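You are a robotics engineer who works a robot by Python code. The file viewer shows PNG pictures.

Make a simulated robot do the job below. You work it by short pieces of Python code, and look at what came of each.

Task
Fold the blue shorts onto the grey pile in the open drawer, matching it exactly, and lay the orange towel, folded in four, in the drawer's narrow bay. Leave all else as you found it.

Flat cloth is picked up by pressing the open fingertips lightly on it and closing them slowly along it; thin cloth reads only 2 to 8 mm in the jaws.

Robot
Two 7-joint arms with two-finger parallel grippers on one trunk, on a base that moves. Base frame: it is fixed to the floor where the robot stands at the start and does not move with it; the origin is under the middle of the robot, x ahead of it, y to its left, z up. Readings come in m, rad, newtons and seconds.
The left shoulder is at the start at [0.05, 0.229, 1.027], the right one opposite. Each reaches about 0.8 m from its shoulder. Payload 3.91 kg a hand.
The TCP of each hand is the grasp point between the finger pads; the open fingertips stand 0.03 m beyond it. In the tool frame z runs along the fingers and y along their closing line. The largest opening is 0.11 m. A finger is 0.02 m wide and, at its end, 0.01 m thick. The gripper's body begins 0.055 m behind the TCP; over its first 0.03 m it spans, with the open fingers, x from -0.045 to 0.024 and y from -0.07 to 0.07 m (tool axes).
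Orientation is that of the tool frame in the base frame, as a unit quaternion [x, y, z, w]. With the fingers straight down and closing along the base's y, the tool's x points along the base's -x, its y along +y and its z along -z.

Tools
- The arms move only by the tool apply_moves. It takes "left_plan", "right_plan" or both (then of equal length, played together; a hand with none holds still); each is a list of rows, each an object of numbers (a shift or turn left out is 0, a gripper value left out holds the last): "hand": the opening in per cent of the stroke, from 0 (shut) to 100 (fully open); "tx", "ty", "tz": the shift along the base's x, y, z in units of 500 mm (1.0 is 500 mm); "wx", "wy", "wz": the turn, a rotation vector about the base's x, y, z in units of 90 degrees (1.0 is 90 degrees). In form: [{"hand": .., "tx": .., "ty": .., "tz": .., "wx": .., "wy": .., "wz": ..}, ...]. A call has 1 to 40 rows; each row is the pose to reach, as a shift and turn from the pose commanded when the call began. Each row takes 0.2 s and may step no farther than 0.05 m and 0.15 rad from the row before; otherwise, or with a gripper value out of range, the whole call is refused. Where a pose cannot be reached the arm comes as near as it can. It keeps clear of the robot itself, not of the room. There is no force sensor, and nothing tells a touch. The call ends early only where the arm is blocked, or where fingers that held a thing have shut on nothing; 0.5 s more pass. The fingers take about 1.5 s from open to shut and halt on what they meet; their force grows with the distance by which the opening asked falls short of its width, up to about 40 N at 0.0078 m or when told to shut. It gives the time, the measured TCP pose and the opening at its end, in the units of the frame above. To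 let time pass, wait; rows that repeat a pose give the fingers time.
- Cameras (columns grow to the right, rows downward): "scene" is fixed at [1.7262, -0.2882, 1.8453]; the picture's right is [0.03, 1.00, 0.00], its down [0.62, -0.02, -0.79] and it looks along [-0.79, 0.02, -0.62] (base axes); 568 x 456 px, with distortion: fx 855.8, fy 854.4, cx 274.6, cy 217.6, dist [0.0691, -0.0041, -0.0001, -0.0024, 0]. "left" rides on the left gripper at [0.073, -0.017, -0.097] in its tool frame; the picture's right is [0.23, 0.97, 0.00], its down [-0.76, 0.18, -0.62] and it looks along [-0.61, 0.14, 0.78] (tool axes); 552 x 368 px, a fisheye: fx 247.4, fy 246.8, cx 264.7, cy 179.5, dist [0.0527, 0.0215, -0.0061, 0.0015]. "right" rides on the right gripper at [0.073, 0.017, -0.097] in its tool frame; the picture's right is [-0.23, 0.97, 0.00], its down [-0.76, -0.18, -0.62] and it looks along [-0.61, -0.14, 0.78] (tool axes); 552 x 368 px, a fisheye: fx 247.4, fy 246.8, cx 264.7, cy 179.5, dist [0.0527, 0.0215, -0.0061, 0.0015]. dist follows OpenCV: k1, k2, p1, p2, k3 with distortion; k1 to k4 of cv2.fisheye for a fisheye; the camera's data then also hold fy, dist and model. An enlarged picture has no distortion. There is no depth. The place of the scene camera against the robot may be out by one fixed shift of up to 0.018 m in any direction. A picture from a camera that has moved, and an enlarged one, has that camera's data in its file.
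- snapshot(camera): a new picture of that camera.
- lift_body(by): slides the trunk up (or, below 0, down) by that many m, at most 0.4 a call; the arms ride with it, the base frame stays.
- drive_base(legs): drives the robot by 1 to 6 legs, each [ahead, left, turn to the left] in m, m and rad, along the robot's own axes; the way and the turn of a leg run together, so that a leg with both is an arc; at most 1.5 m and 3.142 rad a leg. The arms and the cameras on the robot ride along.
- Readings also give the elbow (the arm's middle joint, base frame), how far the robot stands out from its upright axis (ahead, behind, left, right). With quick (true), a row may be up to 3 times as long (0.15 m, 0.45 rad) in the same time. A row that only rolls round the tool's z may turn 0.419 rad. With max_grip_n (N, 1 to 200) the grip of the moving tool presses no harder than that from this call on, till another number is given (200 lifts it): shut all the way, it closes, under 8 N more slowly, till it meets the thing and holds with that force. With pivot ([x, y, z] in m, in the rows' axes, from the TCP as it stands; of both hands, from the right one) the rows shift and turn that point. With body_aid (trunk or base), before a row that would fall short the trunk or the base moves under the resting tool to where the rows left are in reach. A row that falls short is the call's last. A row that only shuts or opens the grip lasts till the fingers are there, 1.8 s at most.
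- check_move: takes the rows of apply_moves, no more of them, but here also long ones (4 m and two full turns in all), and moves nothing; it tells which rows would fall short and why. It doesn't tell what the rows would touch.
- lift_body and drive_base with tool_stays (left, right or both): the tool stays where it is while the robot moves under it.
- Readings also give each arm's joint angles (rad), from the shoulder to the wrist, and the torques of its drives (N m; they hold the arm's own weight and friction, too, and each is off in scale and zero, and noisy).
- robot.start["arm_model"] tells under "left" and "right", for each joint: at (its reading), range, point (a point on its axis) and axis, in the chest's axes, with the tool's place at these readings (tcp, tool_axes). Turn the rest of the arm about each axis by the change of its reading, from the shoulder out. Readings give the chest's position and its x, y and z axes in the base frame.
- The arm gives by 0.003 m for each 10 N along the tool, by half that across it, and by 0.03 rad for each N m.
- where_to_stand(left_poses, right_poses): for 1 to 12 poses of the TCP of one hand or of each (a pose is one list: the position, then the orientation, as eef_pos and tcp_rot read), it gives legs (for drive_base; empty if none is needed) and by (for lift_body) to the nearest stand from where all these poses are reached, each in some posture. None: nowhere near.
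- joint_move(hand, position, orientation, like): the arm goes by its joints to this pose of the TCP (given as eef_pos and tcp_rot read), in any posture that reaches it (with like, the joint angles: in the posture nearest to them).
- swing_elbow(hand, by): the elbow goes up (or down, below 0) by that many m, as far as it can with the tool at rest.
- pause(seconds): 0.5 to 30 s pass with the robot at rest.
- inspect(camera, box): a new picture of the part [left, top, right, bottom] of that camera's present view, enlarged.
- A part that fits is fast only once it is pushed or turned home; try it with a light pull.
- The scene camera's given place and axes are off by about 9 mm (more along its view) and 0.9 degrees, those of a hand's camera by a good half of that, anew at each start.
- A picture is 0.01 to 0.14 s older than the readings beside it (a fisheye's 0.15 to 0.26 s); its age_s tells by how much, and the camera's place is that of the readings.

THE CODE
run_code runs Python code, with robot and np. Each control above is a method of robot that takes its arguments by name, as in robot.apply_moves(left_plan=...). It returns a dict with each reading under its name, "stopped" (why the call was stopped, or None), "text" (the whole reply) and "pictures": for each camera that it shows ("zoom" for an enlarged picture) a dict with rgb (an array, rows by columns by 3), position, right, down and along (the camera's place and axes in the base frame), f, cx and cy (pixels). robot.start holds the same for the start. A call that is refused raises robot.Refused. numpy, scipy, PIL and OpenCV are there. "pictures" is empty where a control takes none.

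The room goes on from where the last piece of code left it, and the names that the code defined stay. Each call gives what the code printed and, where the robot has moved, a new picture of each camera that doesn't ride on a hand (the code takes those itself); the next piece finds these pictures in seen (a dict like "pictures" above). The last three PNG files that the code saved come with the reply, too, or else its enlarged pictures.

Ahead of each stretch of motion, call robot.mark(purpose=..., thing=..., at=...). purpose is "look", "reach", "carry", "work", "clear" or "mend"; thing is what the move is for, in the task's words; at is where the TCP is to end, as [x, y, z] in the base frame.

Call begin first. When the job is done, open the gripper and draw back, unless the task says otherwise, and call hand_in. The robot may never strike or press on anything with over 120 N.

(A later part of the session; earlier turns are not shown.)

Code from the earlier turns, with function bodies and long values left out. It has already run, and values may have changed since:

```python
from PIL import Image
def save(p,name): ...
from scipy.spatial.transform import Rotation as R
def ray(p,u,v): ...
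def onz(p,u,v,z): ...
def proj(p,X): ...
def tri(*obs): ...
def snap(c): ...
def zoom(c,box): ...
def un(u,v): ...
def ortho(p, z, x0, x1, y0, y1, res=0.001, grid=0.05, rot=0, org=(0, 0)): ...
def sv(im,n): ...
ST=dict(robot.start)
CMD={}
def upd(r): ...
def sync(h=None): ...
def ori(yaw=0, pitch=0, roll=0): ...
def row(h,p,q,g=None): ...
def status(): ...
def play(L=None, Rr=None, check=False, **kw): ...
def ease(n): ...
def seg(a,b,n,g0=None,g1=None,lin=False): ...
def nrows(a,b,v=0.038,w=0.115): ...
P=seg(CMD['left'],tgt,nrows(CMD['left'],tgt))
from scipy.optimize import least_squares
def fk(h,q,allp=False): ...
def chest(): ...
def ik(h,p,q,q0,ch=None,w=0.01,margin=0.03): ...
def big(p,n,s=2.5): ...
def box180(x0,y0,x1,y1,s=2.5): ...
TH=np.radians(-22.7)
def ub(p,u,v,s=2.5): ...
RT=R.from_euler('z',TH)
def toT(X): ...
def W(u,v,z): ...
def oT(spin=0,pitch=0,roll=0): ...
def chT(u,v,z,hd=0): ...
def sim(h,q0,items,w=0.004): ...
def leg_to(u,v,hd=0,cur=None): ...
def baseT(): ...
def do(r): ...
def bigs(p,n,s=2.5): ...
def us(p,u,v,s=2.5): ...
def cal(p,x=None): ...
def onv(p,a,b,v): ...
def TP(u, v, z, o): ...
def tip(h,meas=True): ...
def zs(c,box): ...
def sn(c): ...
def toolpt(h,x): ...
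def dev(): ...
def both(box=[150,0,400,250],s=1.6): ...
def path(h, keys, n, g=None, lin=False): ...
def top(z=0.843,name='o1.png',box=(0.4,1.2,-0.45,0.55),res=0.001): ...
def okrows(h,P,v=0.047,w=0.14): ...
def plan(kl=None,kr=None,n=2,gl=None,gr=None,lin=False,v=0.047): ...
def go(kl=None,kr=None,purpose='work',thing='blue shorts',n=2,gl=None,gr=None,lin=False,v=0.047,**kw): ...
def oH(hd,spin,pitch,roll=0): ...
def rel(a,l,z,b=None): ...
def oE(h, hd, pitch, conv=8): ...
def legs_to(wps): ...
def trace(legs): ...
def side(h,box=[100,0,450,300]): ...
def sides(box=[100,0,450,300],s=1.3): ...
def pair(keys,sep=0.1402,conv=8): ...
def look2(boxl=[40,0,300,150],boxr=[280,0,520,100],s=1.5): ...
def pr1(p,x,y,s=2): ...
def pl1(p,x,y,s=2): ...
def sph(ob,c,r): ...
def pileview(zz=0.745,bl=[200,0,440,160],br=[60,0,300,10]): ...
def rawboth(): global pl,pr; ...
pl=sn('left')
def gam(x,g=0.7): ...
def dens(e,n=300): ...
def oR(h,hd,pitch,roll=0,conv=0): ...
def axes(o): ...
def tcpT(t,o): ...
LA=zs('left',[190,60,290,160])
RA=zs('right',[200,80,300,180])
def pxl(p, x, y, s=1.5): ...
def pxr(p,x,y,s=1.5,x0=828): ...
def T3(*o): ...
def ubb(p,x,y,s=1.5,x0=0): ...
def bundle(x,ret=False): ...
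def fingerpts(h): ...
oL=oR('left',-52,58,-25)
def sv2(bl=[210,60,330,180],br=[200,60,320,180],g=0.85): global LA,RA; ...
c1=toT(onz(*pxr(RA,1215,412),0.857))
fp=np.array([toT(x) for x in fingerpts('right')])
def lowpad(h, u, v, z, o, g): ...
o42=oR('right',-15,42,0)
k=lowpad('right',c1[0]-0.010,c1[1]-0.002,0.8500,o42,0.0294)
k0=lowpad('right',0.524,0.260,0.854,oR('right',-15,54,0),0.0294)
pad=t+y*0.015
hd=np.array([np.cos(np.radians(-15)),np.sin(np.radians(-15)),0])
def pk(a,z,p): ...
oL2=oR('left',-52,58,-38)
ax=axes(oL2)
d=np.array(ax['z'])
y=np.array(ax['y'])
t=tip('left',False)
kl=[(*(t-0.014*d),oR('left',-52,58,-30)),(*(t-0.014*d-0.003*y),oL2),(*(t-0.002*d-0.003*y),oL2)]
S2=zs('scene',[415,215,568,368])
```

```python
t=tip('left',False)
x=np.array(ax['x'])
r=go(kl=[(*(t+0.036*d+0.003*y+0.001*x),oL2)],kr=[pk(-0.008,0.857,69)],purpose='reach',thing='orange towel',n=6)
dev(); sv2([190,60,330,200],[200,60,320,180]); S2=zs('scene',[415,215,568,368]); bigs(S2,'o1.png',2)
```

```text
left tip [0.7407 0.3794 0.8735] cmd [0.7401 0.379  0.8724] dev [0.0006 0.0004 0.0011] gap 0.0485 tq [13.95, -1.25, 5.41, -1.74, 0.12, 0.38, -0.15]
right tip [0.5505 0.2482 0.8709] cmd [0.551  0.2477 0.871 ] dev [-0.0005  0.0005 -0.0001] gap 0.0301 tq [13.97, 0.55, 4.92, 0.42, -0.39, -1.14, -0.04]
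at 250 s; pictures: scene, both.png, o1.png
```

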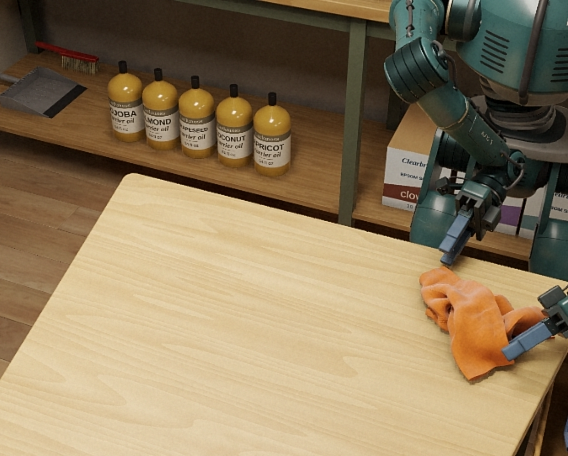

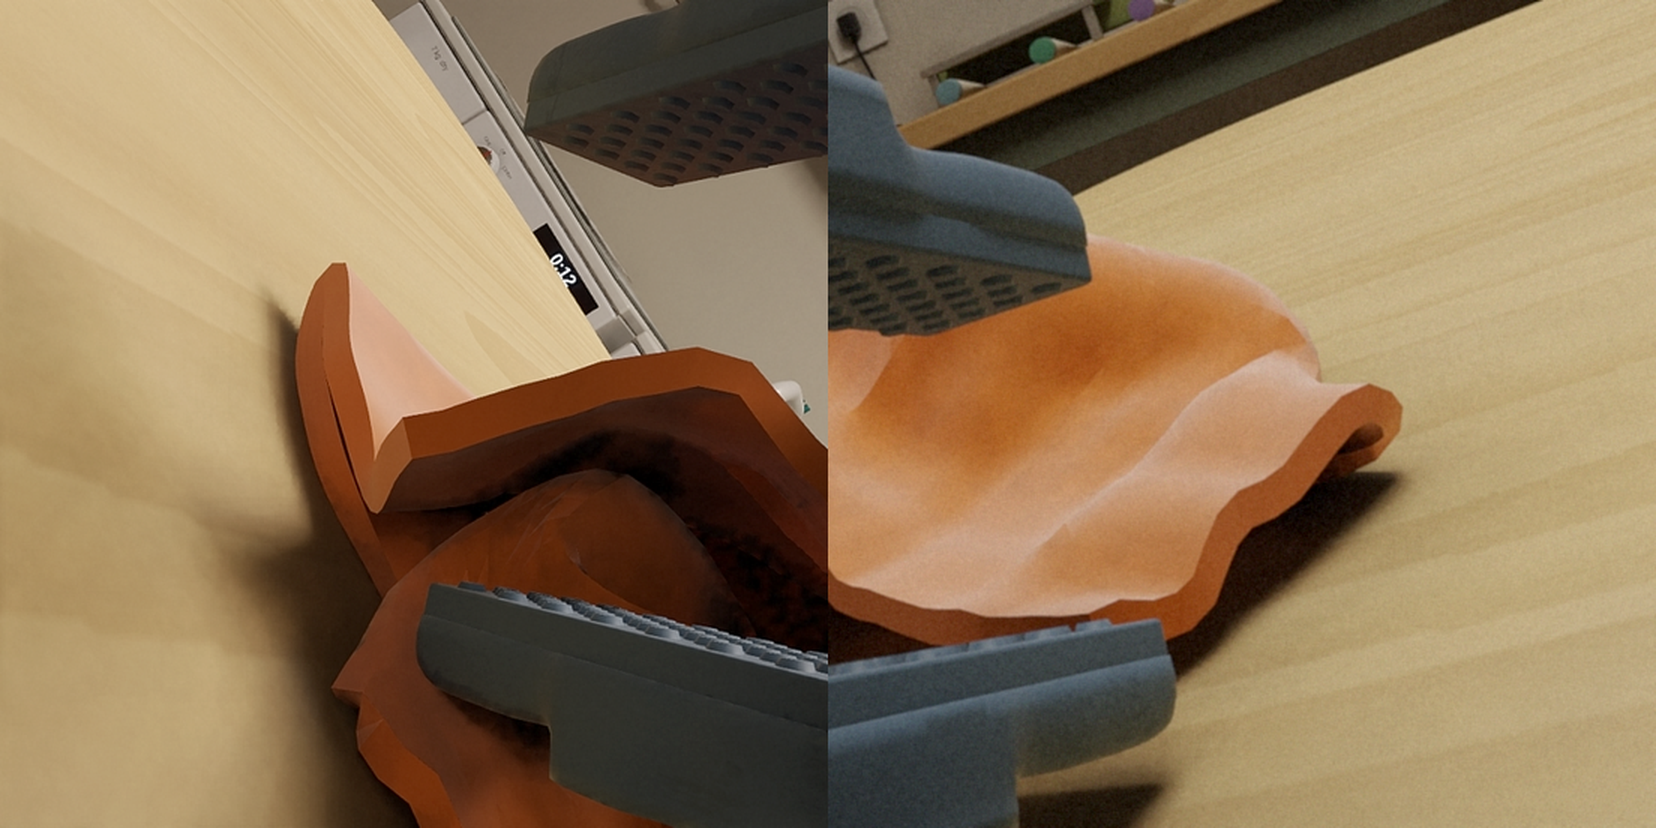

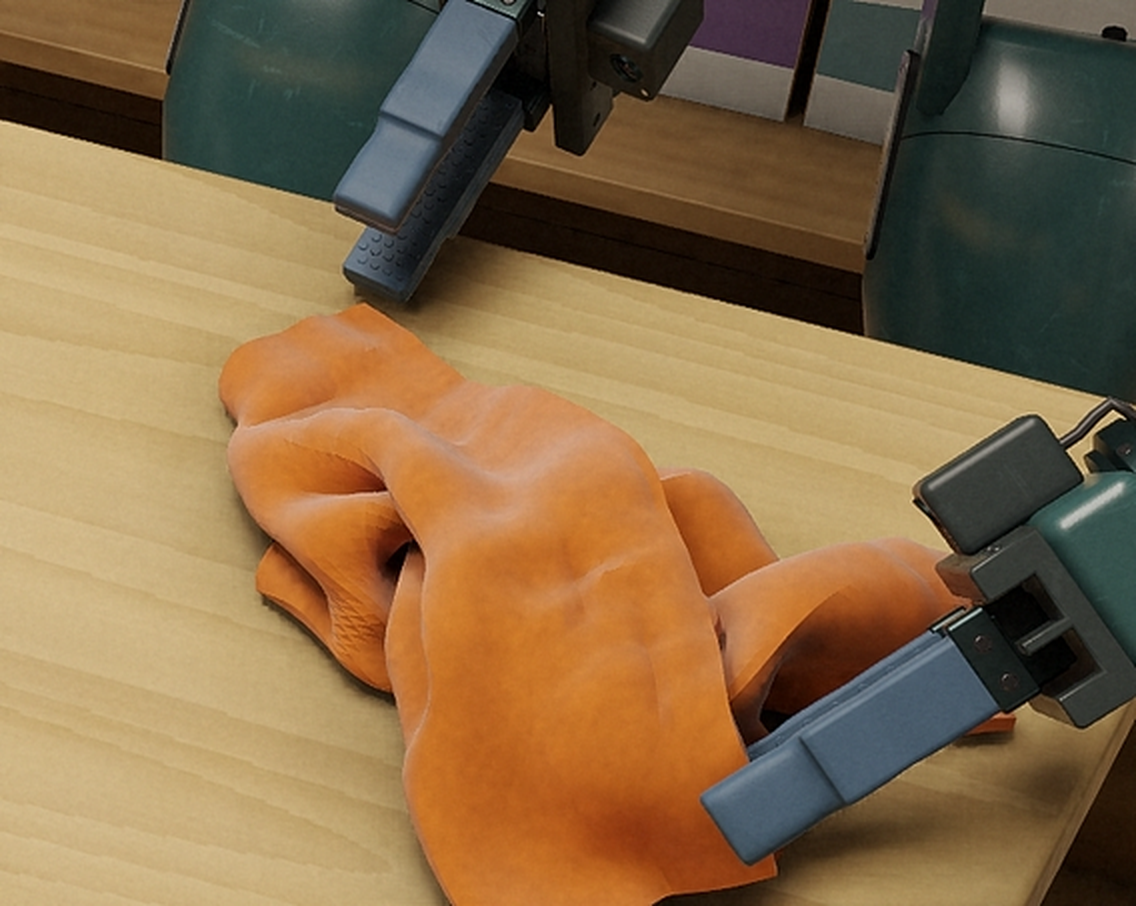

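```python
def totool(h,X): return R.from_quat(ST[h+'_tcp_rot']).inv().apply(np.array(X)-np.array(ST[h+'_eef_pos']))
def shifted(p,d):
    q=dict(p); q['position']=np.array(p['position'])+RT.apply(d); return q
# calibrate scene offset on the left upper fingertip (outer face at y=+gap/2+0.008) and right fingertips
def fit_scene(obs):
    def f(x):
        r=[]
        for p,px,X in obs:
            r+=list(proj(shifted(p,x),np.array([X]))[0]-np.array(px))
        return np.array(r+[x[2]*300,x[0]*30,x[1]*30])
    s=least_squares(f,np.zeros(3)); return s.x,np.abs(s.fun).max()
def toolpt(h,x,y,z): return np.array(ST[h+'_eef_pos'])+R.from_quat(ST[h+'_tcp_rot']).apply([x,y,z])
g=ST['left_finger_gap']
obsL=[(S2,us(S2,726,831,2)[1:],toolpt('left',0,g/2+0.005,0.03))]
print(fit_scene(obsL))
obsR=[(S2,us(S2,372,287,2)[1:],toolpt('right',0,0.015,0.03))]
print(fit_scene(obsR))
dL=fit_scene(obsL)[0]; dR=fit_scene(obsR)[0]
X,e=tri(pxl(LA,408,418),us(shifted(S2,dL),777,872,2)); print(toT(X),e,totool('left',X))
for px in [(550,382),(690,350),(375,460)]:
    best=min((tri(pxl(LA,*px),us(shifted(S2,dL),*y,2)) for y in dens(np.array([(660,900),(777,872),(770,830),(745,760),(722,680),(710,600)],float))),key=lambda t:sum(t[1])); print(px,totool('left',best[0]),best[1])
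```

```text
(array([-0.01246707, -0.00038764,  0.0001218 ]), np.float64(0.37401205319444797))
(array([-0.01753599,  0.00131237,  0.00020082]), np.float64(0.5260797332069231))
[0.7387 0.3945 0.8618] [0.0021, 0.0021] [ 0.01647463 -0.00855971  0.02505211]
(550, 382) [ 0.00276418 -0.00238694  0.01972009] [0.0, 0.0]
(690, 350) [-0.01060211  0.00419782  0.01607681] [0.0, 0.0]
(375, 460) [ 0.01654365 -0.01326723  0.02489555] [0.0, 0.0]
at 250 s; pictures: none, as the robot has not moved
```

```python
oL3=oL2*R.from_euler('x',14,degrees=True); ax3=axes(oL3); print(ax3)
d3=np.array(ax3['z']); t=tip('left',False)
t1=t-0.003*y
r=go(kl=[(*(t1),oL2*R.from_euler('x',7,degrees=True)),(*t1,oL3),(*(t1+0.014*d3),oL3)],purpose='reach',thing='orange towel',n=9,gl=[44,26,18,18],lin=True)
dev(); sv2([190,60,330,200],[200,60,320,180]); S2=zs('scene',[415,255,568,408]); bigs(S2,'o1.png',2)
```

```text
{'x': [0.42, 0.74, -0.52], 'y': [0.85, -0.11, 0.52], 'z': [0.33, -0.66, -0.68]}
left tip [0.7435 0.371  0.8622] cmd [0.7425 0.3696 0.8609] dev [0.001  0.0014 0.0013] gap 0.0197 tq [15.79, -0.84, 4.16, -3.08, 0.38, -0.01, -0.04]
right tip [0.5508 0.2482 0.8712] cmd [0.551  0.2477 0.871 ] dev [-0.0002  0.0005  0.0002] gap 0.0301 tq [13.22, 0.76, 4.59, 0.19, -0.5, -1.13, -0.03]
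at 252 s; pictures: scene, both.png, o1.png
```

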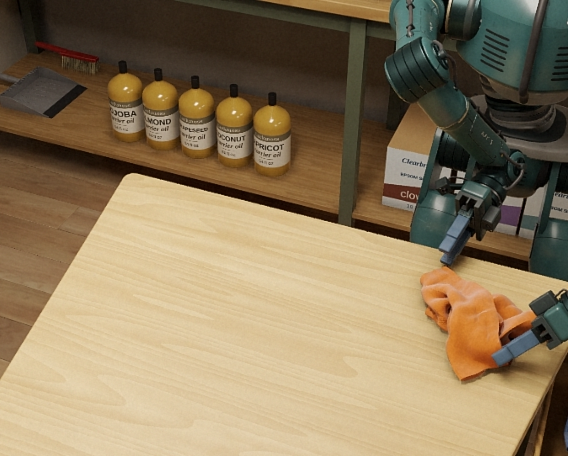

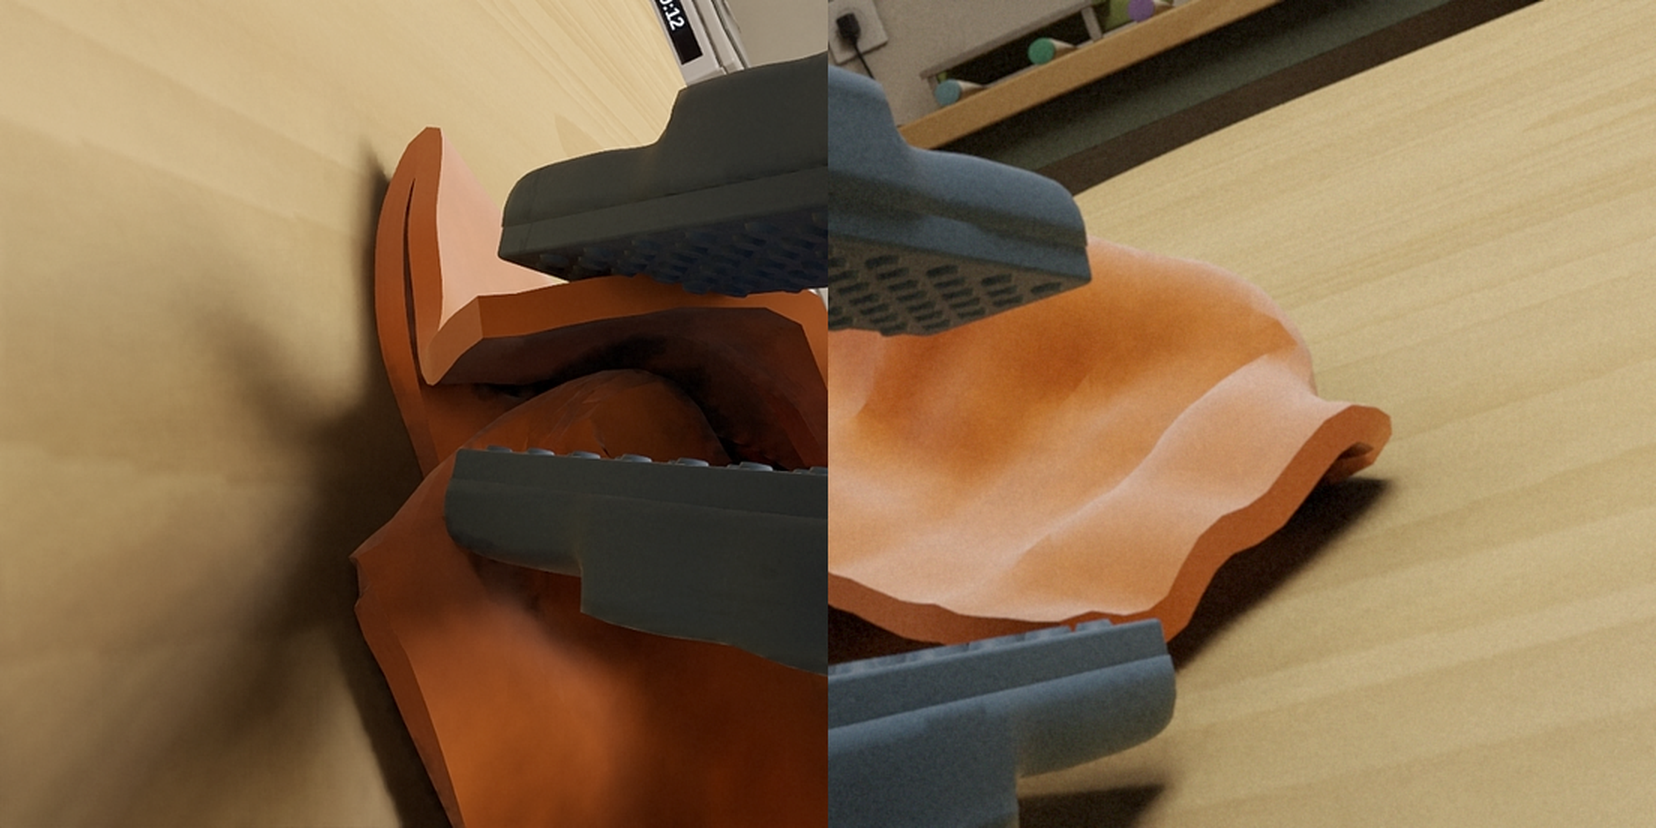

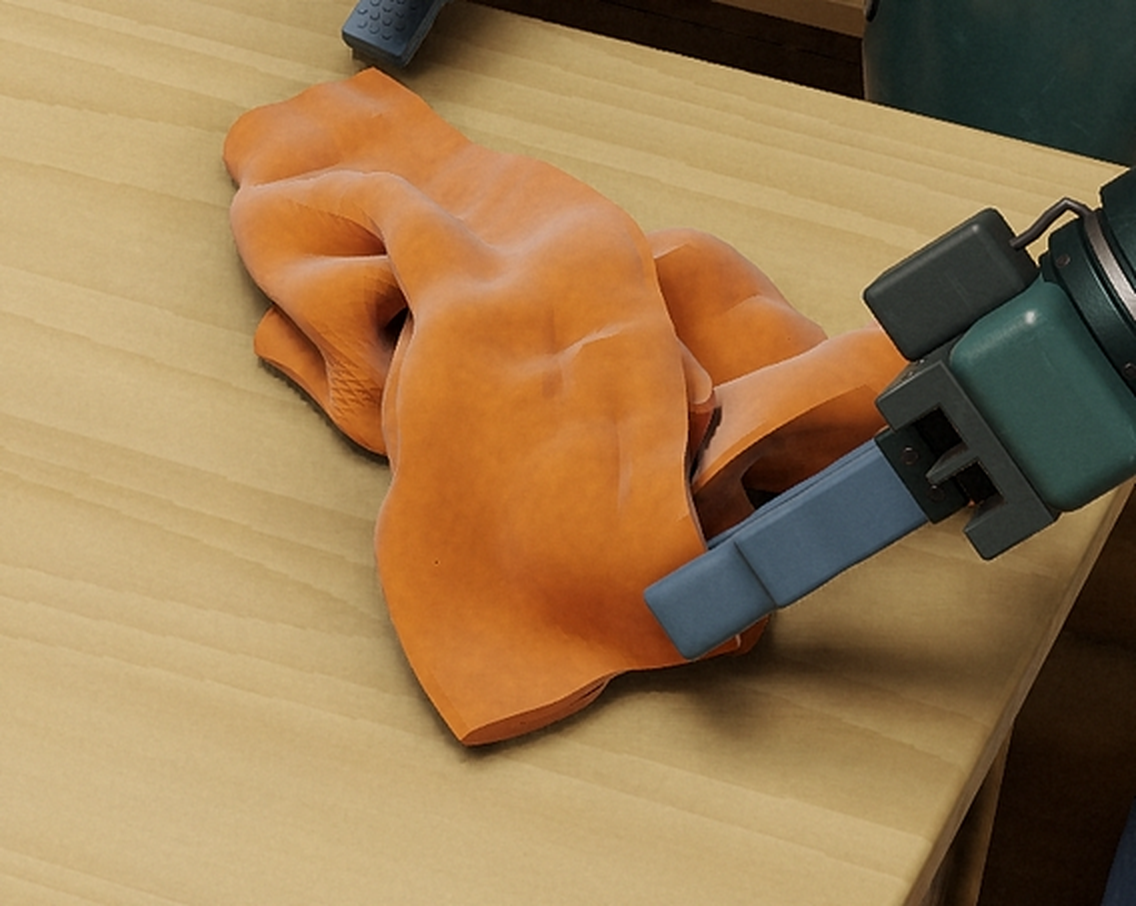

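```python
t=tip('left',False); y3=np.array(ax3['y'])
r=go(kl=[(*(t+0.004*y3),oL3)],purpose='reach',thing='orange towel',n=4,gl=[18,8,0])
p,q=CMD['left']; r=play([(p,q,0)],None)
dev(); sv2([190,60,330,200],[200,60,320,180])
```

```text
left tip [0.7465 0.3702 0.8631] cmd [0.7459 0.3692 0.863 ] dev [0.0006 0.001  0.0001] gap 0.0028 tq [16.86, -1.56, 4.87, -2.71, 0.32, -0.02, -0.12]
right tip [0.5509 0.2481 0.8709] cmd [0.551  0.2477 0.871 ] dev [-0.0001  0.0004 -0.0001] gap 0.0301 tq [13.64, 0.43, 4.87, 0.73, -0.38, -1.15, 0.01]
at 255 s; pictures: scene, both.png
```

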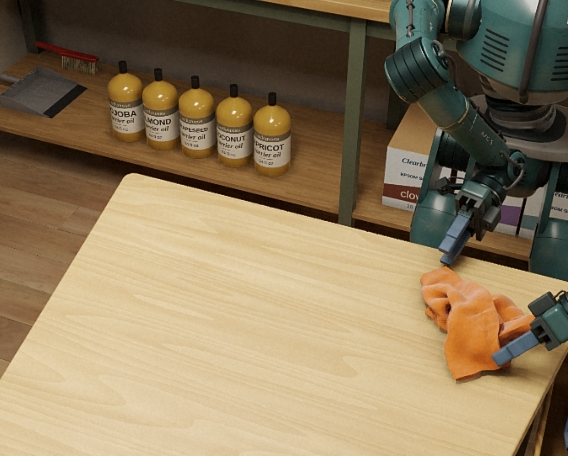

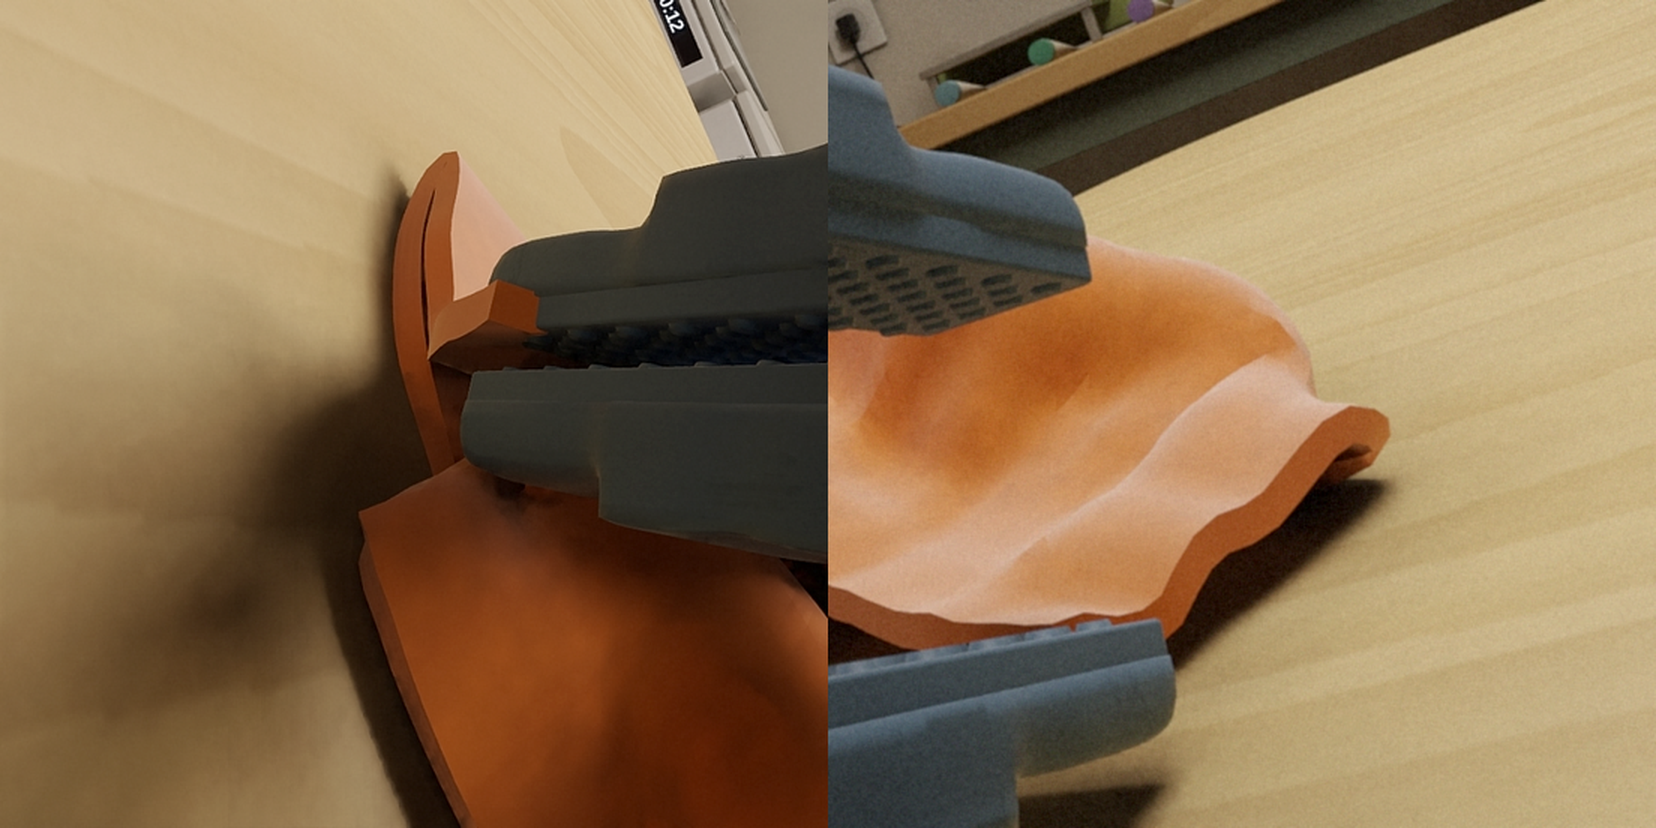

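```python
oL4=oR('left',-20,45,10); print(axes(oL4))
r=go(kl=[(0.715,0.40,0.95,oR('left',-48,50,-20)),(0.635,0.42,1.045,oL4)],purpose='work',thing='orange towel',n=10)
dev(); status(); rawboth(); S2=zs('scene',[368,150,568,400]); bigs(S2,'o1.png',2)
```

```text
{'x': [0.45, 0.88, 0.12], 'y': [0.59, -0.4, 0.7], 'z': [0.66, -0.24, -0.71]}
left tip [0.6358 0.4212 1.0452] cmd [0.635 0.42  1.045] dev [0.0008 0.0012 0.0002] gap 0.0028 tq [11.29, 0.42, 6.85, -0.31, -0.61, -0.44, -0.21]
right tip [0.551 0.248 0.871] cmd [0.551  0.2477 0.871 ] dev [0.     0.0003 0.    ] gap 0.0301 tq [13.73, 0.23, 4.92, 0.54, -0.43, -1.17, -0.05]
left [0.7334 0.1576 1.0664] cmd [0.7323 0.1568 1.0662] rot err 0.003 gap 0.0028 q [1.367, 0.845, -1.183, 2.18, -2.187, 1.367, 2.34] elbow [0.654, 0.5378, 1.1199]
right [0.5819 0.0332 0.8819] cmd [0.5817 0.033  0.8818] rot err 0.007 gap 0.0301 q [1.684, -0.206, -2.431, 2.037, 0.689, -1.852, 1.21] elbow [0.499, -0.049, 1.177]
base [0.2377, 0.2242, -0.392] chest [0.2349, 0.2276, 1.1575] out [0.52, 0.3, 0.52, 0.3] t 259.3
at 260 s; pictures: scene, both.png, o1.png
```

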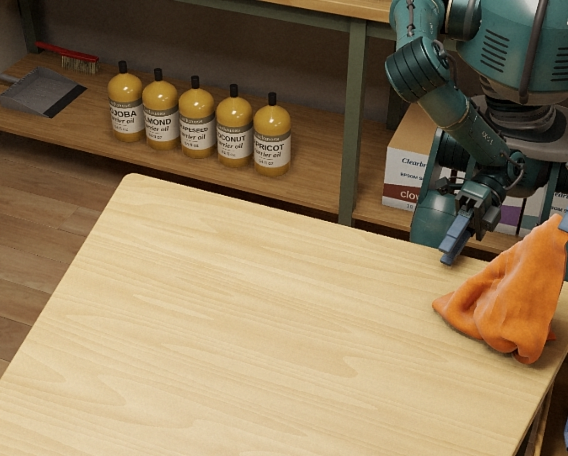

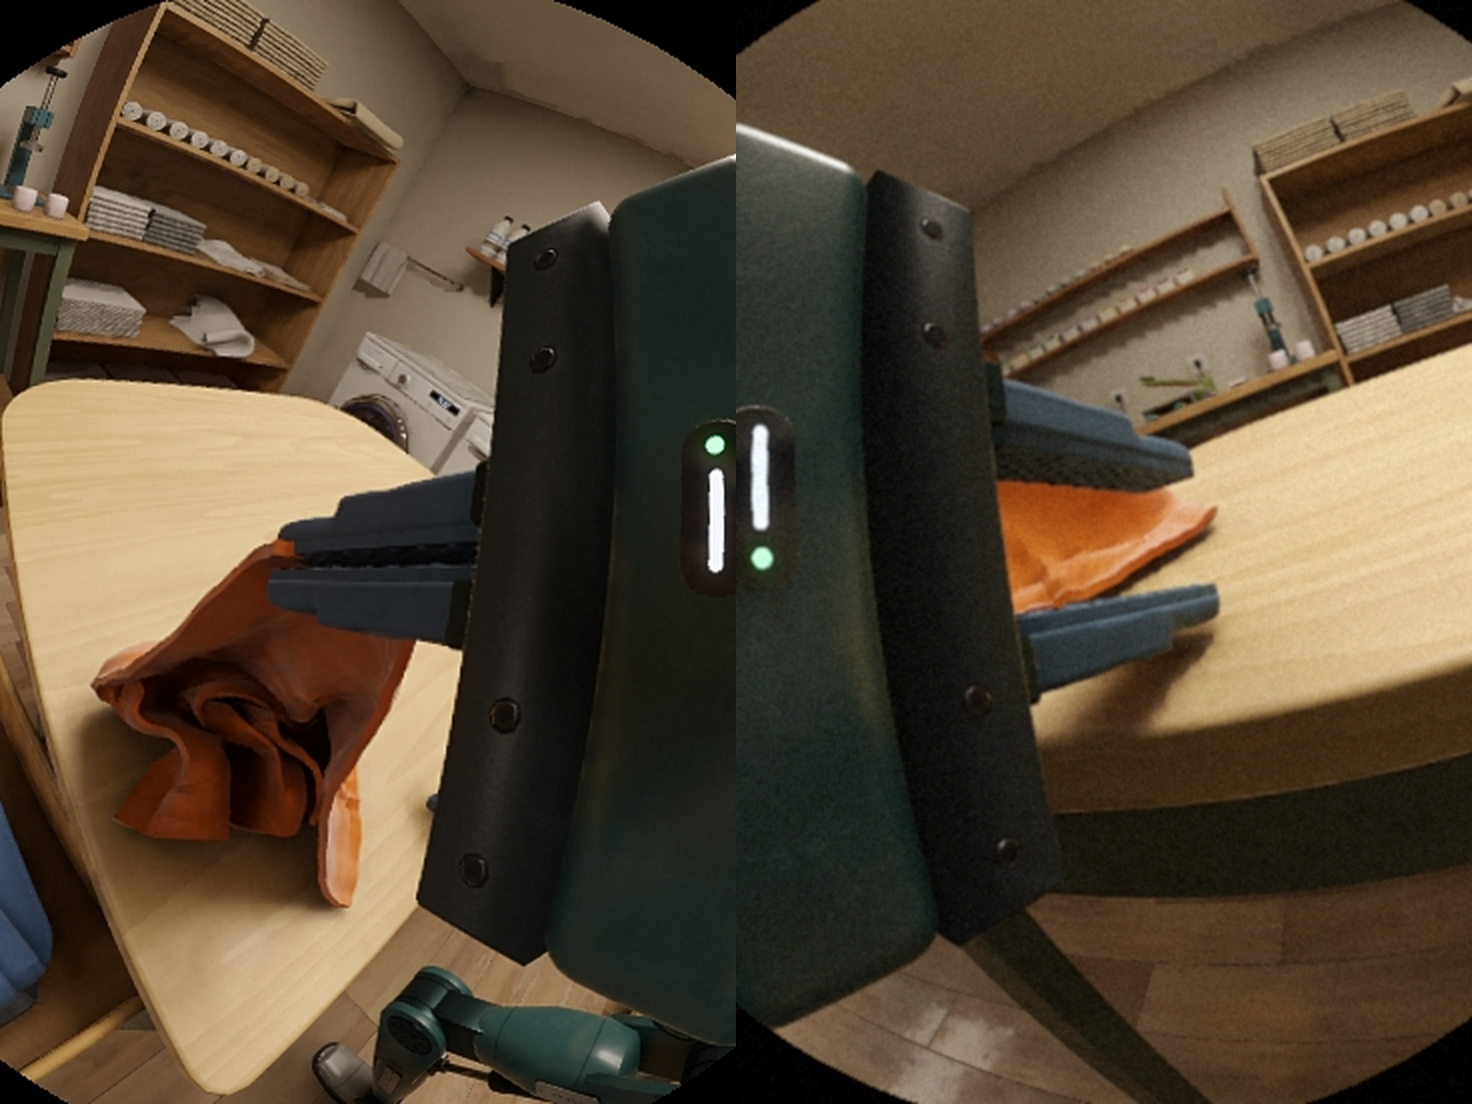

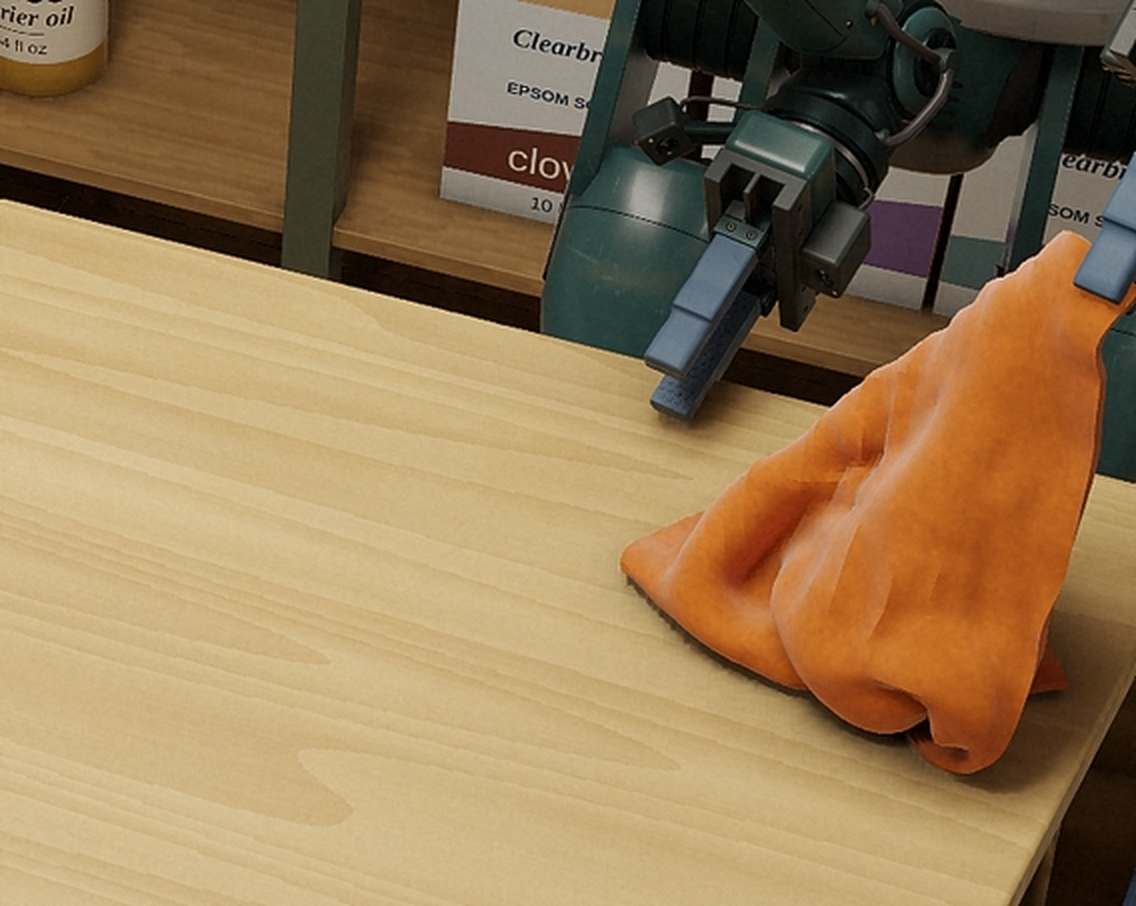

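```python
LA=zs('left',[70,110,250,220]); RA=zs('right',[190,130,330,270])
im=np.concatenate([np.rot90(gam(LA['rgb'],0.8),1),np.rot90(gam(RA['rgb'],0.8),-1)],1); Image.fromarray(im).resize((1656,828),Image.LANCZOS).save('both.png')
sv(ortho(pl,0.85,0.45,0.85,0.15,0.55,rot=TH,res=0.0005),'o1.png')
print(toT(LA['position']),toT(RA['position']))
```

```text
[0.575  0.5204 1.1273] [0.411  0.2123 0.9014]
at 260 s; pictures: both.png, o1.png
```

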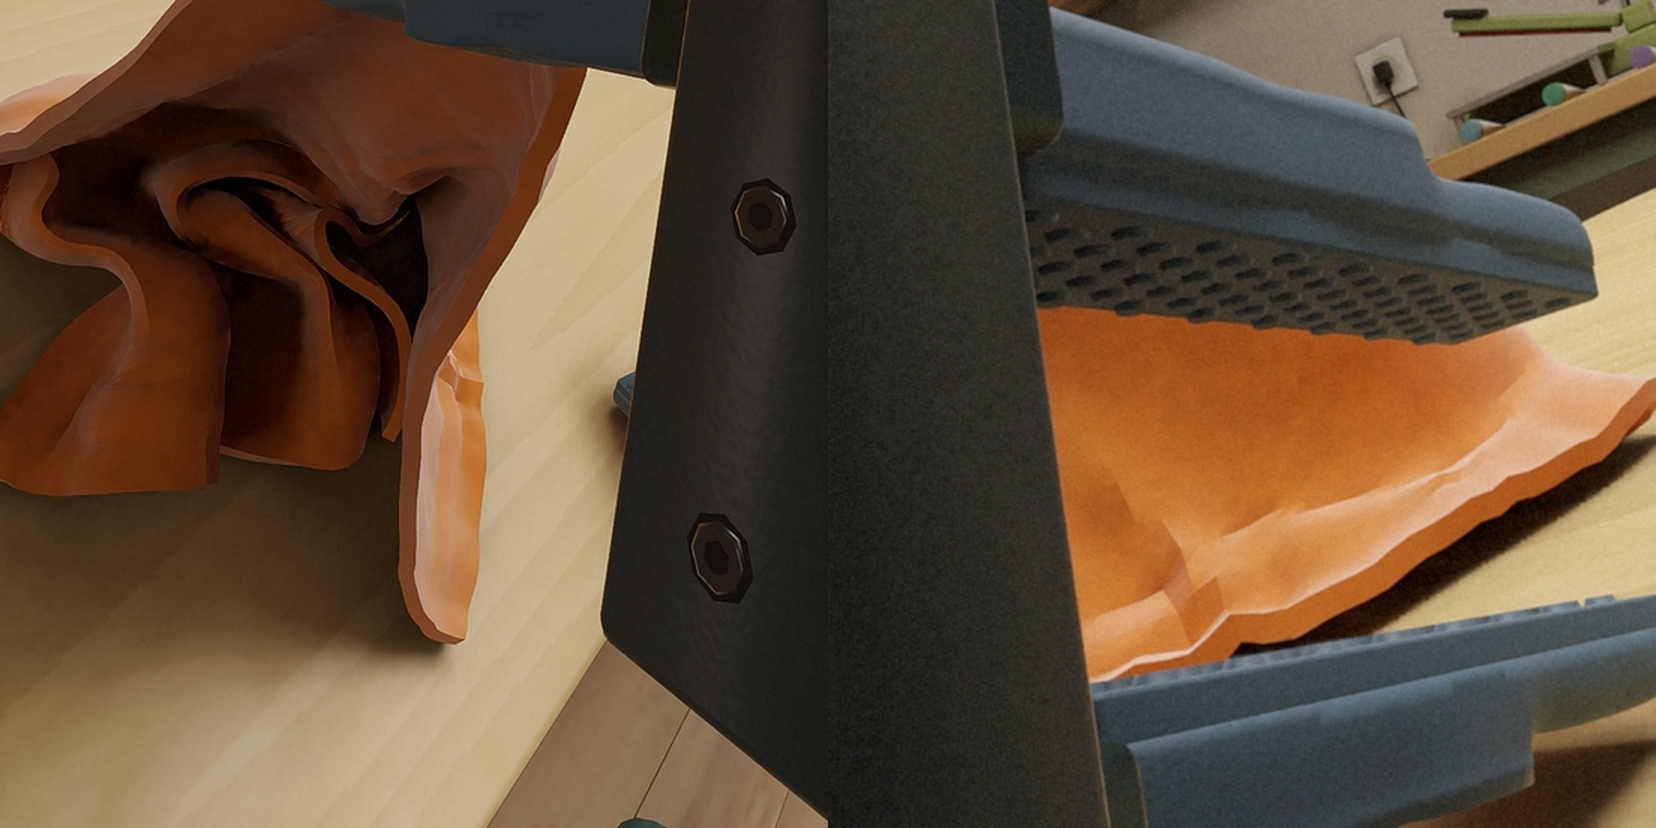

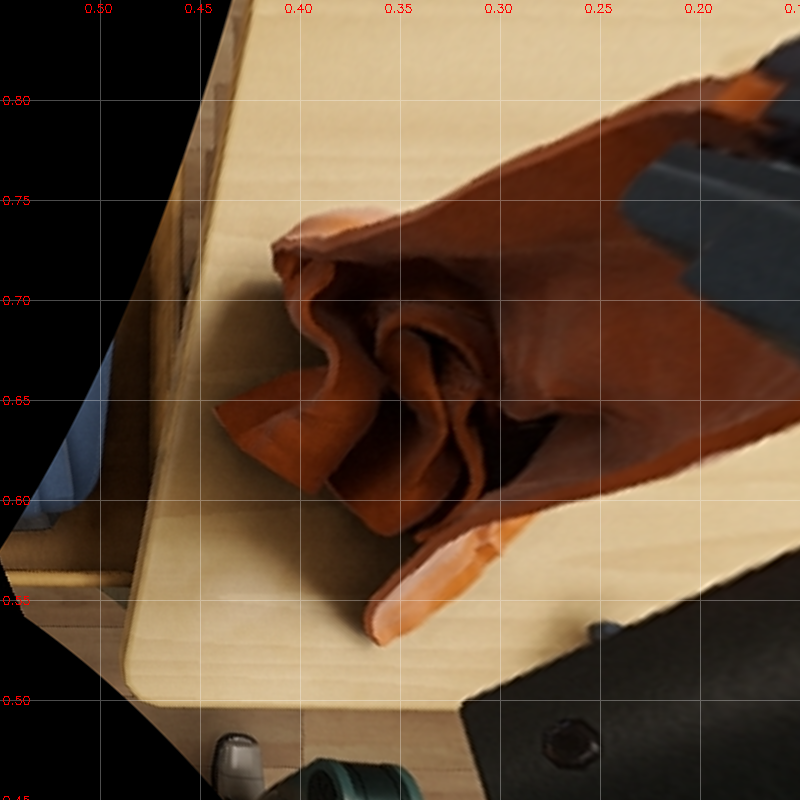

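```python
for z in (0.85,0.86): print([toT(onz(*pxl(LA,*p),z)).round(3).tolist() for p in [(462,640),(485,480),(483,385)]])
print(T3(pxl(LA,483,385),pxr(RA,1228,615)))
for z,p in [(0.87,(410,590)),(0.89,(405,500)),(0.92,(415,385)),(0.96,(470,290))]: print(toT(onz(*pxl(LA,*p),z)))
qR=ST['right_joint angles']; ch=chest()
for hd,pt,ro in [(-20,65,-50),(-20,65,50),(-10,60,50),(0,60,50),(-30,50,50)]:
    o=oR('right',hd,pt,ro); print(hd,pt,ro,axes(o))
    sim('right',qR,[(ch,tcpT(t,o),o) for t in [(0.49,0.37,0.89),(0.565,0.35,0.875)]])
```

```text
[[0.527, 0.359, 0.85], [0.551, 0.321, 0.85], [0.572, 0.299, 0.85]]
[[0.529, 0.365, 0.86], [0.552, 0.328, 0.86], [0.572, 0.307, 0.86]]
(array([0.5712, 0.3093, 0.8599]), [0.0024, 0.0024])
[0.5481 0.3747 0.87  ]
[0.5656 0.3733 0.89  ]
[0.5843 0.3716 0.92  ]
[0.5903 0.3733 0.96  ]
-20 65 -50 {'x': [0.08, -0.71, 0.69], 'y': [-0.52, -0.63, -0.58], 'z': [0.85, -0.31, -0.42]}
right (0.464, 0.379, 0.903) [ 1.546 -0.371 -2.096  1.814  0.828 -1.977  0.135] 0.0125 0.09 elb [0.46 0.2  1.14]
right (0.539, 0.359, 0.888) [ 1.554 -0.334 -2.189  1.657  0.769 -1.867  0.057] 0.0 0.0 elb [0.47 0.19 1.14]
-20 65 50 {'x': [-0.52, -0.49, -0.69], 'y': [0.01, 0.81, -0.58], 'z': [0.85, -0.31, -0.42]}
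right (0.464, 0.379, 0.903) [ 1.546 -0.371 -2.096  1.814  0.828 -1.977  1.88 ] 0.0125 0.09 elb [0.46 0.2  1.14]
right (0.539, 0.359, 0.888) [ 1.554 -0.334 -2.189  1.657  0.769 -1.867  1.802] 0.0 0.0 elb [0.47 0.19 1.14]
-10 60 50 {'x': [-0.49, -0.57, -0.66], 'y': [-0.18, 0.81, -0.56], 'z': [0.85, -0.15, -0.5]}
right (0.464, 0.375, 0.905) [ 1.521 -0.333 -2.079  1.899  0.722 -1.977  1.785] 0.0 0.0 elb [0.47 0.19 1.13]
right (0.539, 0.355, 0.89) [ 1.568 -0.205 -2.146  1.811  0.647 -1.763  1.694] 0.0 0.0 elb [0.48 0.15 1.15]
0 60 50 {'x': [-0.38, -0.64, -0.66], 'y': [-0.32, 0.77, -0.56], 'z': [0.87, 0.0, -0.5]}
right (0.464, 0.37, 0.905) [ 1.515 -0.245 -2.098  2.02   0.558 -1.917  1.68 ] 0.0 0.0 elb [0.47 0.16 1.13]
right (0.539, 0.35, 0.89) [ 1.568 -0.108 -2.162  1.924  0.487 -1.682  1.608] 0.0 0.0 elb [0.49 0.12 1.15]
-30 50 50 {'x': [-0.75, -0.31, -0.59], 'y': [0.03, 0.87, -0.49], 'z': [0.66, -0.38, -0.64]}
right (0.47, 0.381, 0.909) [ 1.52  -0.359 -1.947  1.688  1.029 -1.977  1.884] 0.0 0.0 elb [0.46 0.2  1.14]
right (0.545, 0.361, 0.894) [ 1.546 -0.252 -2.007  1.583  0.958 -1.805  1.735] 0.0 0.0 elb [0.47 0.17 1.14]
at 260 s; pictures: none, as the robot has not moved
```

```python
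qL=ST['left_joint angles']; ch=chest()
for hd,pt,ro in [(5,50,10),(10,40,0),(0,30,0)]:
    o=oR('left',hd,pt,ro)
    sim('left',qL,[(ch,tcpT(t,oo),oo) for t,oo in [((0.635,0.40,1.13),oL4),((0.64,0.27,1.2),o)]])
print('S-lay poses, flipped branch')
ch2=chT(0.305,0.10,1.158)
q=sim('left',qL,[(ch2,tcpT(t,oo),oo) for t,oo in [((0.75,0.24,1.25),oE('left',0,60)),((0.6,0.24,1.25),oE('left',0,60)),((0.75,0.24,1.1),oE('left',0,30)),((0.65,0.24,0.95),oE('left',0,40)),((0.55,0.24,0.86),oE('left',0,55))]])
ch2=chT(0.13,0.10,1.158)
q=sim('left',qL,[(ch2,tcpT(t,oo),oo) for t,oo in [((0.62,0.24,1.3),oE('left',0,60)),((0.45,0.24,1.25),oE('left',0,60)),((0.6,0.24,1.15),oE('left',0,30)),((0.75,0.24,1.1),oE('left',0,30)),((0.65,0.24,0.95),oE('left',0,45)),((0.50,0.24,0.86),oE('left',0,65))]])
```

```text
left (0.615, 0.407, 1.151) [ 1.558  0.719 -1.102  2.079 -2.007  1.528  2.326] 0.0 0.0 elb [0.42 0.72 1.16]
left (0.617, 0.268, 1.219) [ 1.828  0.094 -1.244  1.66  -2.193  1.902  2.828] 0.0 0.0 elb [0.48 0.54 1.24]
left (0.615, 0.407, 1.151) [ 1.558  0.719 -1.102  2.079 -2.007  1.528  2.326] 0.0 0.0 elb [0.42 0.72 1.16]
left (0.621, 0.267, 1.223) [ 1.83   0.026 -1.176  1.473 -2.093  1.977  2.972] 0.0012 0.008 elb [0.48 0.52 1.24]
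left (0.615, 0.407, 1.151) [ 1.558  0.719 -1.102  2.079 -2.007  1.528  2.326] 0.0 0.0 elb [0.42 0.72 1.16]
left (0.625, 0.27, 1.226) [ 1.852  0.064 -1.152  1.387 -1.901  1.908  2.786] 0.0 0.0 elb [0.48 0.53 1.25]
S-lay poses, flipped branch
left (0.724, 0.244, 1.265) [ 1.766  0.772 -0.929  2.271 -1.994  1.773  2.807] 0.0 0.0 elb [0.58 0.53 1.22]
left (0.574, 0.244, 1.265) [ 2.937  1.003 -1.669  2.483 -1.25   1.377  2.972] 0.013 0.088 elb [0.39 0.58 1.34]
left (0.735, 0.244, 1.126) [ 2.388  0.816 -2.011  2.172 -1.488  1.14   2.862] 0.0 0.0 elb [0.52 0.54 1.32]
left (0.631, 0.244, 0.973) [ 0.997  0.753 -1.13   2.483 -2.375  1.794  2.972] 0.0431 0.162 elb [0.56 0.53 1.04]
left (0.526, 0.244, 0.877) [ 0.718  0.723 -1.443  2.483 -2.832  1.732  2.972] 0.0868 0.476 elb [0.52 0.52 0.97]
left (0.594, 0.244, 1.315) [ 1.837  0.695 -0.942  2.015 -2.008  1.732  2.643] 0.0 0.0 elb [0.42 0.52 1.23]
left (0.424, 0.244, 1.265) [ 2.937  0.996 -1.771  2.483 -1.348  1.311  2.972] 0.0093 0.071 elb [0.22 0.58 1.34]
left (0.585, 0.244, 1.176) [ 2.445  0.761 -1.989  1.996 -1.346  1.188  2.712] 0.0 0.0 elb [0.34 0.53 1.33]
left (0.735, 0.244, 1.126) [ 2.137  0.535 -2.019  1.453 -1.376  1.046  2.414] 0.0 0.0 elb [0.42 0.47 1.3 ]
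left (0.629, 0.244, 0.971) [ 1.416  0.867 -1.587  2.149 -2.478  1.193  2.972] 0.0 0.0 elb [0.39 0.55 1.12]
left (0.473, 0.244, 0.873) [ 0.914  1.008 -1.45   2.483 -2.832  1.301  2.972] 0.039 0.407 elb [0.33 0.58 1.05]
at 260 s; pictures: none, as the robot has not moved
```

```python
def jpath(h,q0,q1,n=8):
    cp,cR=chest()
    for s in np.linspace(0,1,n+1):
        p,o=fk(h,np.array(q0)*(1-s)+np.array(q1)*s); P=cp+cR.apply(p); O=cR*o
        print(round(s,2),toT(P+0.03*O.apply([0,0,1])).round(3),axes(O))
oL5=oR('left',5,50,10); tg=(0.64,0.29,1.20)
q1,e1,e2=ik('left',W(*tcpT(tg,oL5)),oL5,[2.1,0.5,-1.7,1.8,1.2,-1.5,-0.3],w=0.004); print(q1,e1,e2)
jpath('left',qL,q1)
```

```text
[ 2.164  0.207 -1.607  1.717  1.285 -1.587 -0.166] 0.0 0.0
0.0 [0.636 0.421 1.046] {'x': [0.45, 0.88, 0.12], 'y': [0.59, -0.4, 0.7], 'z': [0.67, -0.24, -0.7]}
0.12 [0.577 0.304 1.077] {'x': [0.83, 0.55, -0.1], 'y': [0.42, -0.5, 0.76], 'z': [0.37, -0.67, -0.64]}
0.25 [0.522 0.225 1.157] {'x': [0.95, 0.19, -0.25], 'y': [0.3, -0.33, 0.9], 'z': [0.09, -0.92, -0.37]}
0.38 [0.507 0.184 1.255] {'x': [0.95, 0.02, -0.3], 'y': [0.3, -0.0, 0.95], 'z': [0.02, -1.0, -0.01]}
0.5 [0.543 0.169 1.332] {'x': [0.93, 0.08, -0.37], 'y': [0.33, 0.31, 0.89], 'z': [0.19, -0.95, 0.26]}
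0.62 [0.609 0.173 1.357] {'x': [0.81, 0.33, -0.48], 'y': [0.3, 0.48, 0.83], 'z': [0.5, -0.81, 0.29]}
0.75 [0.666 0.193 1.325] {'x': [0.55, 0.66, -0.51], 'y': [0.27, 0.44, 0.86], 'z': [0.79, -0.6, 0.06]}
0.88 [0.681 0.233 1.259] {'x': [0.21, 0.93, -0.31], 'y': [0.38, 0.21, 0.9], 'z': [0.9, -0.31, -0.31]}
1.0 [0.64 0.29 1.2 ] {'x': [0.02, 0.99, 0.13], 'y': [0.65, -0.12, 0.75], 'z': [0.76, 0.07, -0.64]}
at 260 s; pictures: none, as the robot has not moved
```

```python
oL5=oR('left',5,62,10); tg=(0.67,0.27,1.30)
q1,e1,e2=ik('left',W(*tcpT(tg,oL5)),oL5,[2.1,0.5,-1.7,1.8,1.2,-1.5,-0.3],w=0.004); print(q1,e1,e2)
jpath('left',qL,q1,4)
r=go(kr=[(0.50,0.20,0.91,oR('right',-10,60,15)),(0.45,0.06,1.00,oR('right',10,60,45))],purpose='reach',thing='orange towel',n=6,gr=50)
status()
```

```text
[ 2.28   0.113 -1.595  1.495  1.193 -1.557 -0.3  ] 0.0 0.0
0.0 [0.636 0.421 1.046] {'x': [0.45, 0.88, 0.12], 'y': [0.59, -0.4, 0.7], 'z': [0.67, -0.24, -0.7]}
0.25 [0.543 0.223 1.17 ] {'x': [0.96, 0.22, -0.18], 'y': [0.24, -0.32, 0.91], 'z': [0.14, -0.92, -0.36]}
0.5 [0.565 0.164 1.367] {'x': [0.96, 0.15, -0.23], 'y': [0.17, 0.32, 0.93], 'z': [0.22, -0.93, 0.28]}
0.75 [0.684 0.192 1.402] {'x': [0.58, 0.73, -0.37], 'y': [0.05, 0.42, 0.91], 'z': [0.81, -0.54, 0.21]}
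1.0 [0.671 0.271 1.3  ] {'x': [-0.01, 0.99, 0.15], 'y': [0.48, -0.13, 0.87], 'z': [0.88, 0.08, -0.47]}
Traceback (most recent call last):
  File "code119", line 4, in <module>
    r=go(kr=[(0.50,0.20,0.91,oR('right',-10,60,15)),(0.45,0.06,1.00,oR('right',10,60,45))],purpose='reach',thing='orange towel',n=6,gr=50)
  File "code41", line 8, in go
    if 'every row' not in t: raise Exception(t)
                             ^^^^^^^^^^^^^^^^^^
Exception: right hand would fall short: row 6, 7, 8, 9 (row 6: joint 4 at its end (1 is at the shoulder); short by 0.041 m and 0.122 rad; the last pose is in reach with the trunk moved by -0.3 m; with body_aid the robot looks for a place from which the rows are in reach)
at 260 s; pictures: scene
```

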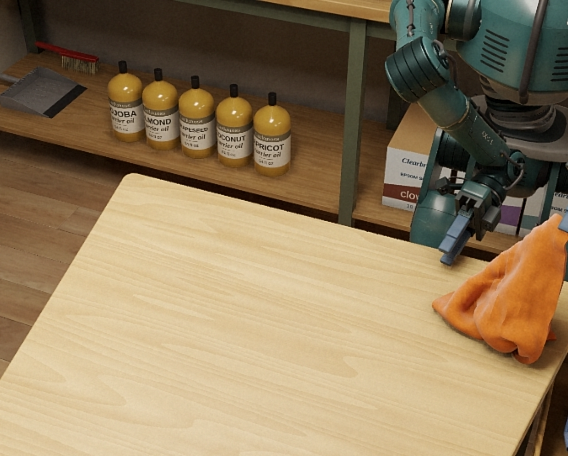

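```python
r=go(kr=[(0.545,0.16,0.91,oR('right',-5,62,10)),(0.58,-0.03,0.99,oR('right',25,60,35))],purpose='reach',thing='orange towel',n=6,gr=50)
status()
P,O=TP(*tg,oL5)
robot.mark(purpose='work',thing='orange towel',at=[float(x) for x in P])
r=do(robot.joint_move(hand='left',position=[float(x) for x in P],orientation=[float(x) for x in O.as_quat()],like=[float(x) for x in q1]))
status(); rawboth()
```

```text
Traceback (most recent call last):
  File "code120", line 1, in <module>
    r=go(kr=[(0.545,0.16,0.91,oR('right',-5,62,10)),(0.58,-0.03,0.99,oR('right',25,60,35))],purpose='reach',thing='orange towel',n=6,gr=50)
  File "code41", line 8, in go
    if 'every row' not in t: raise Exception(t)
                             ^^^^^^^^^^^^^^^^^^
Exception: right hand would fall short: row 7, 8, 9, 10, 11 (row 7: joint 3, 4 at its end (1 is at the shoulder); short by 0.027 m and 0.07 rad; another posture of the arm reaches the last pose; with body_aid the robot looks for a place from which the rows are in reach)
at 260 s; pictures: scene
```

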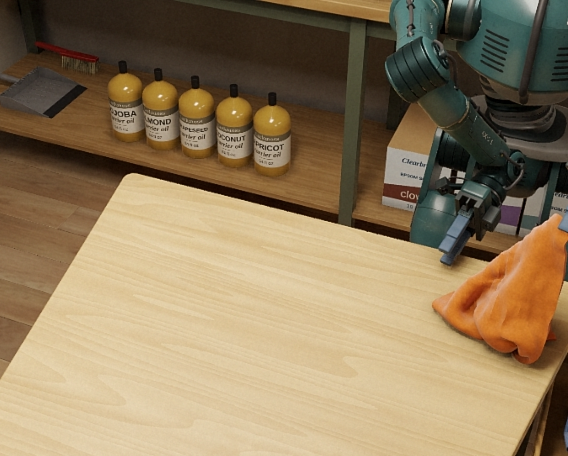

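```python
def chk(kl=None,kr=None,**k):
    PL,PR=plan(kl,kr,**k); return play(PL,PR,check=True)
for k in [[(0.57,0.14,0.91,oR('right',-5,58,10)),(0.64,-0.03,0.98,oR('right',25,55,35))],
          [(0.57,0.14,0.90,oR('right',-5,55,10)),(0.60,-0.03,0.95,oR('right',25,45,35))]]:
    _=chk(kr=k,n=6,gr=50)
    sim('right',qR,[(ch,tcpT(x[:3],x[3]),x[3]) for x in k])
```

```text
every row is in reach
right (0.545, 0.142, 0.926) [ 1.931  0.4   -2.536  2.401  0.32  -1.498  1.084] 0.0 0.0 elb [ 0.46 -0.04  1.24]
right (0.618, -0.04, 0.997) [ 2.178  1.513 -2.374  2.051  1.325 -0.43  -0.739] 0.0 0.0 elb [ 0.21 -0.24  1.16]
every row is in reach
right (0.546, 0.142, 0.917) [ 1.933  0.406 -2.536  2.382  0.352 -1.435  1.069] 0.0 0.0 elb [ 0.45 -0.04  1.24]
right (0.581, -0.039, 0.971) [ 2.144  1.567 -2.33   2.13   1.316 -0.638 -0.739] 0.0 0.0 elb [ 0.2  -0.24  1.15]
at 260 s; pictures: scene
```

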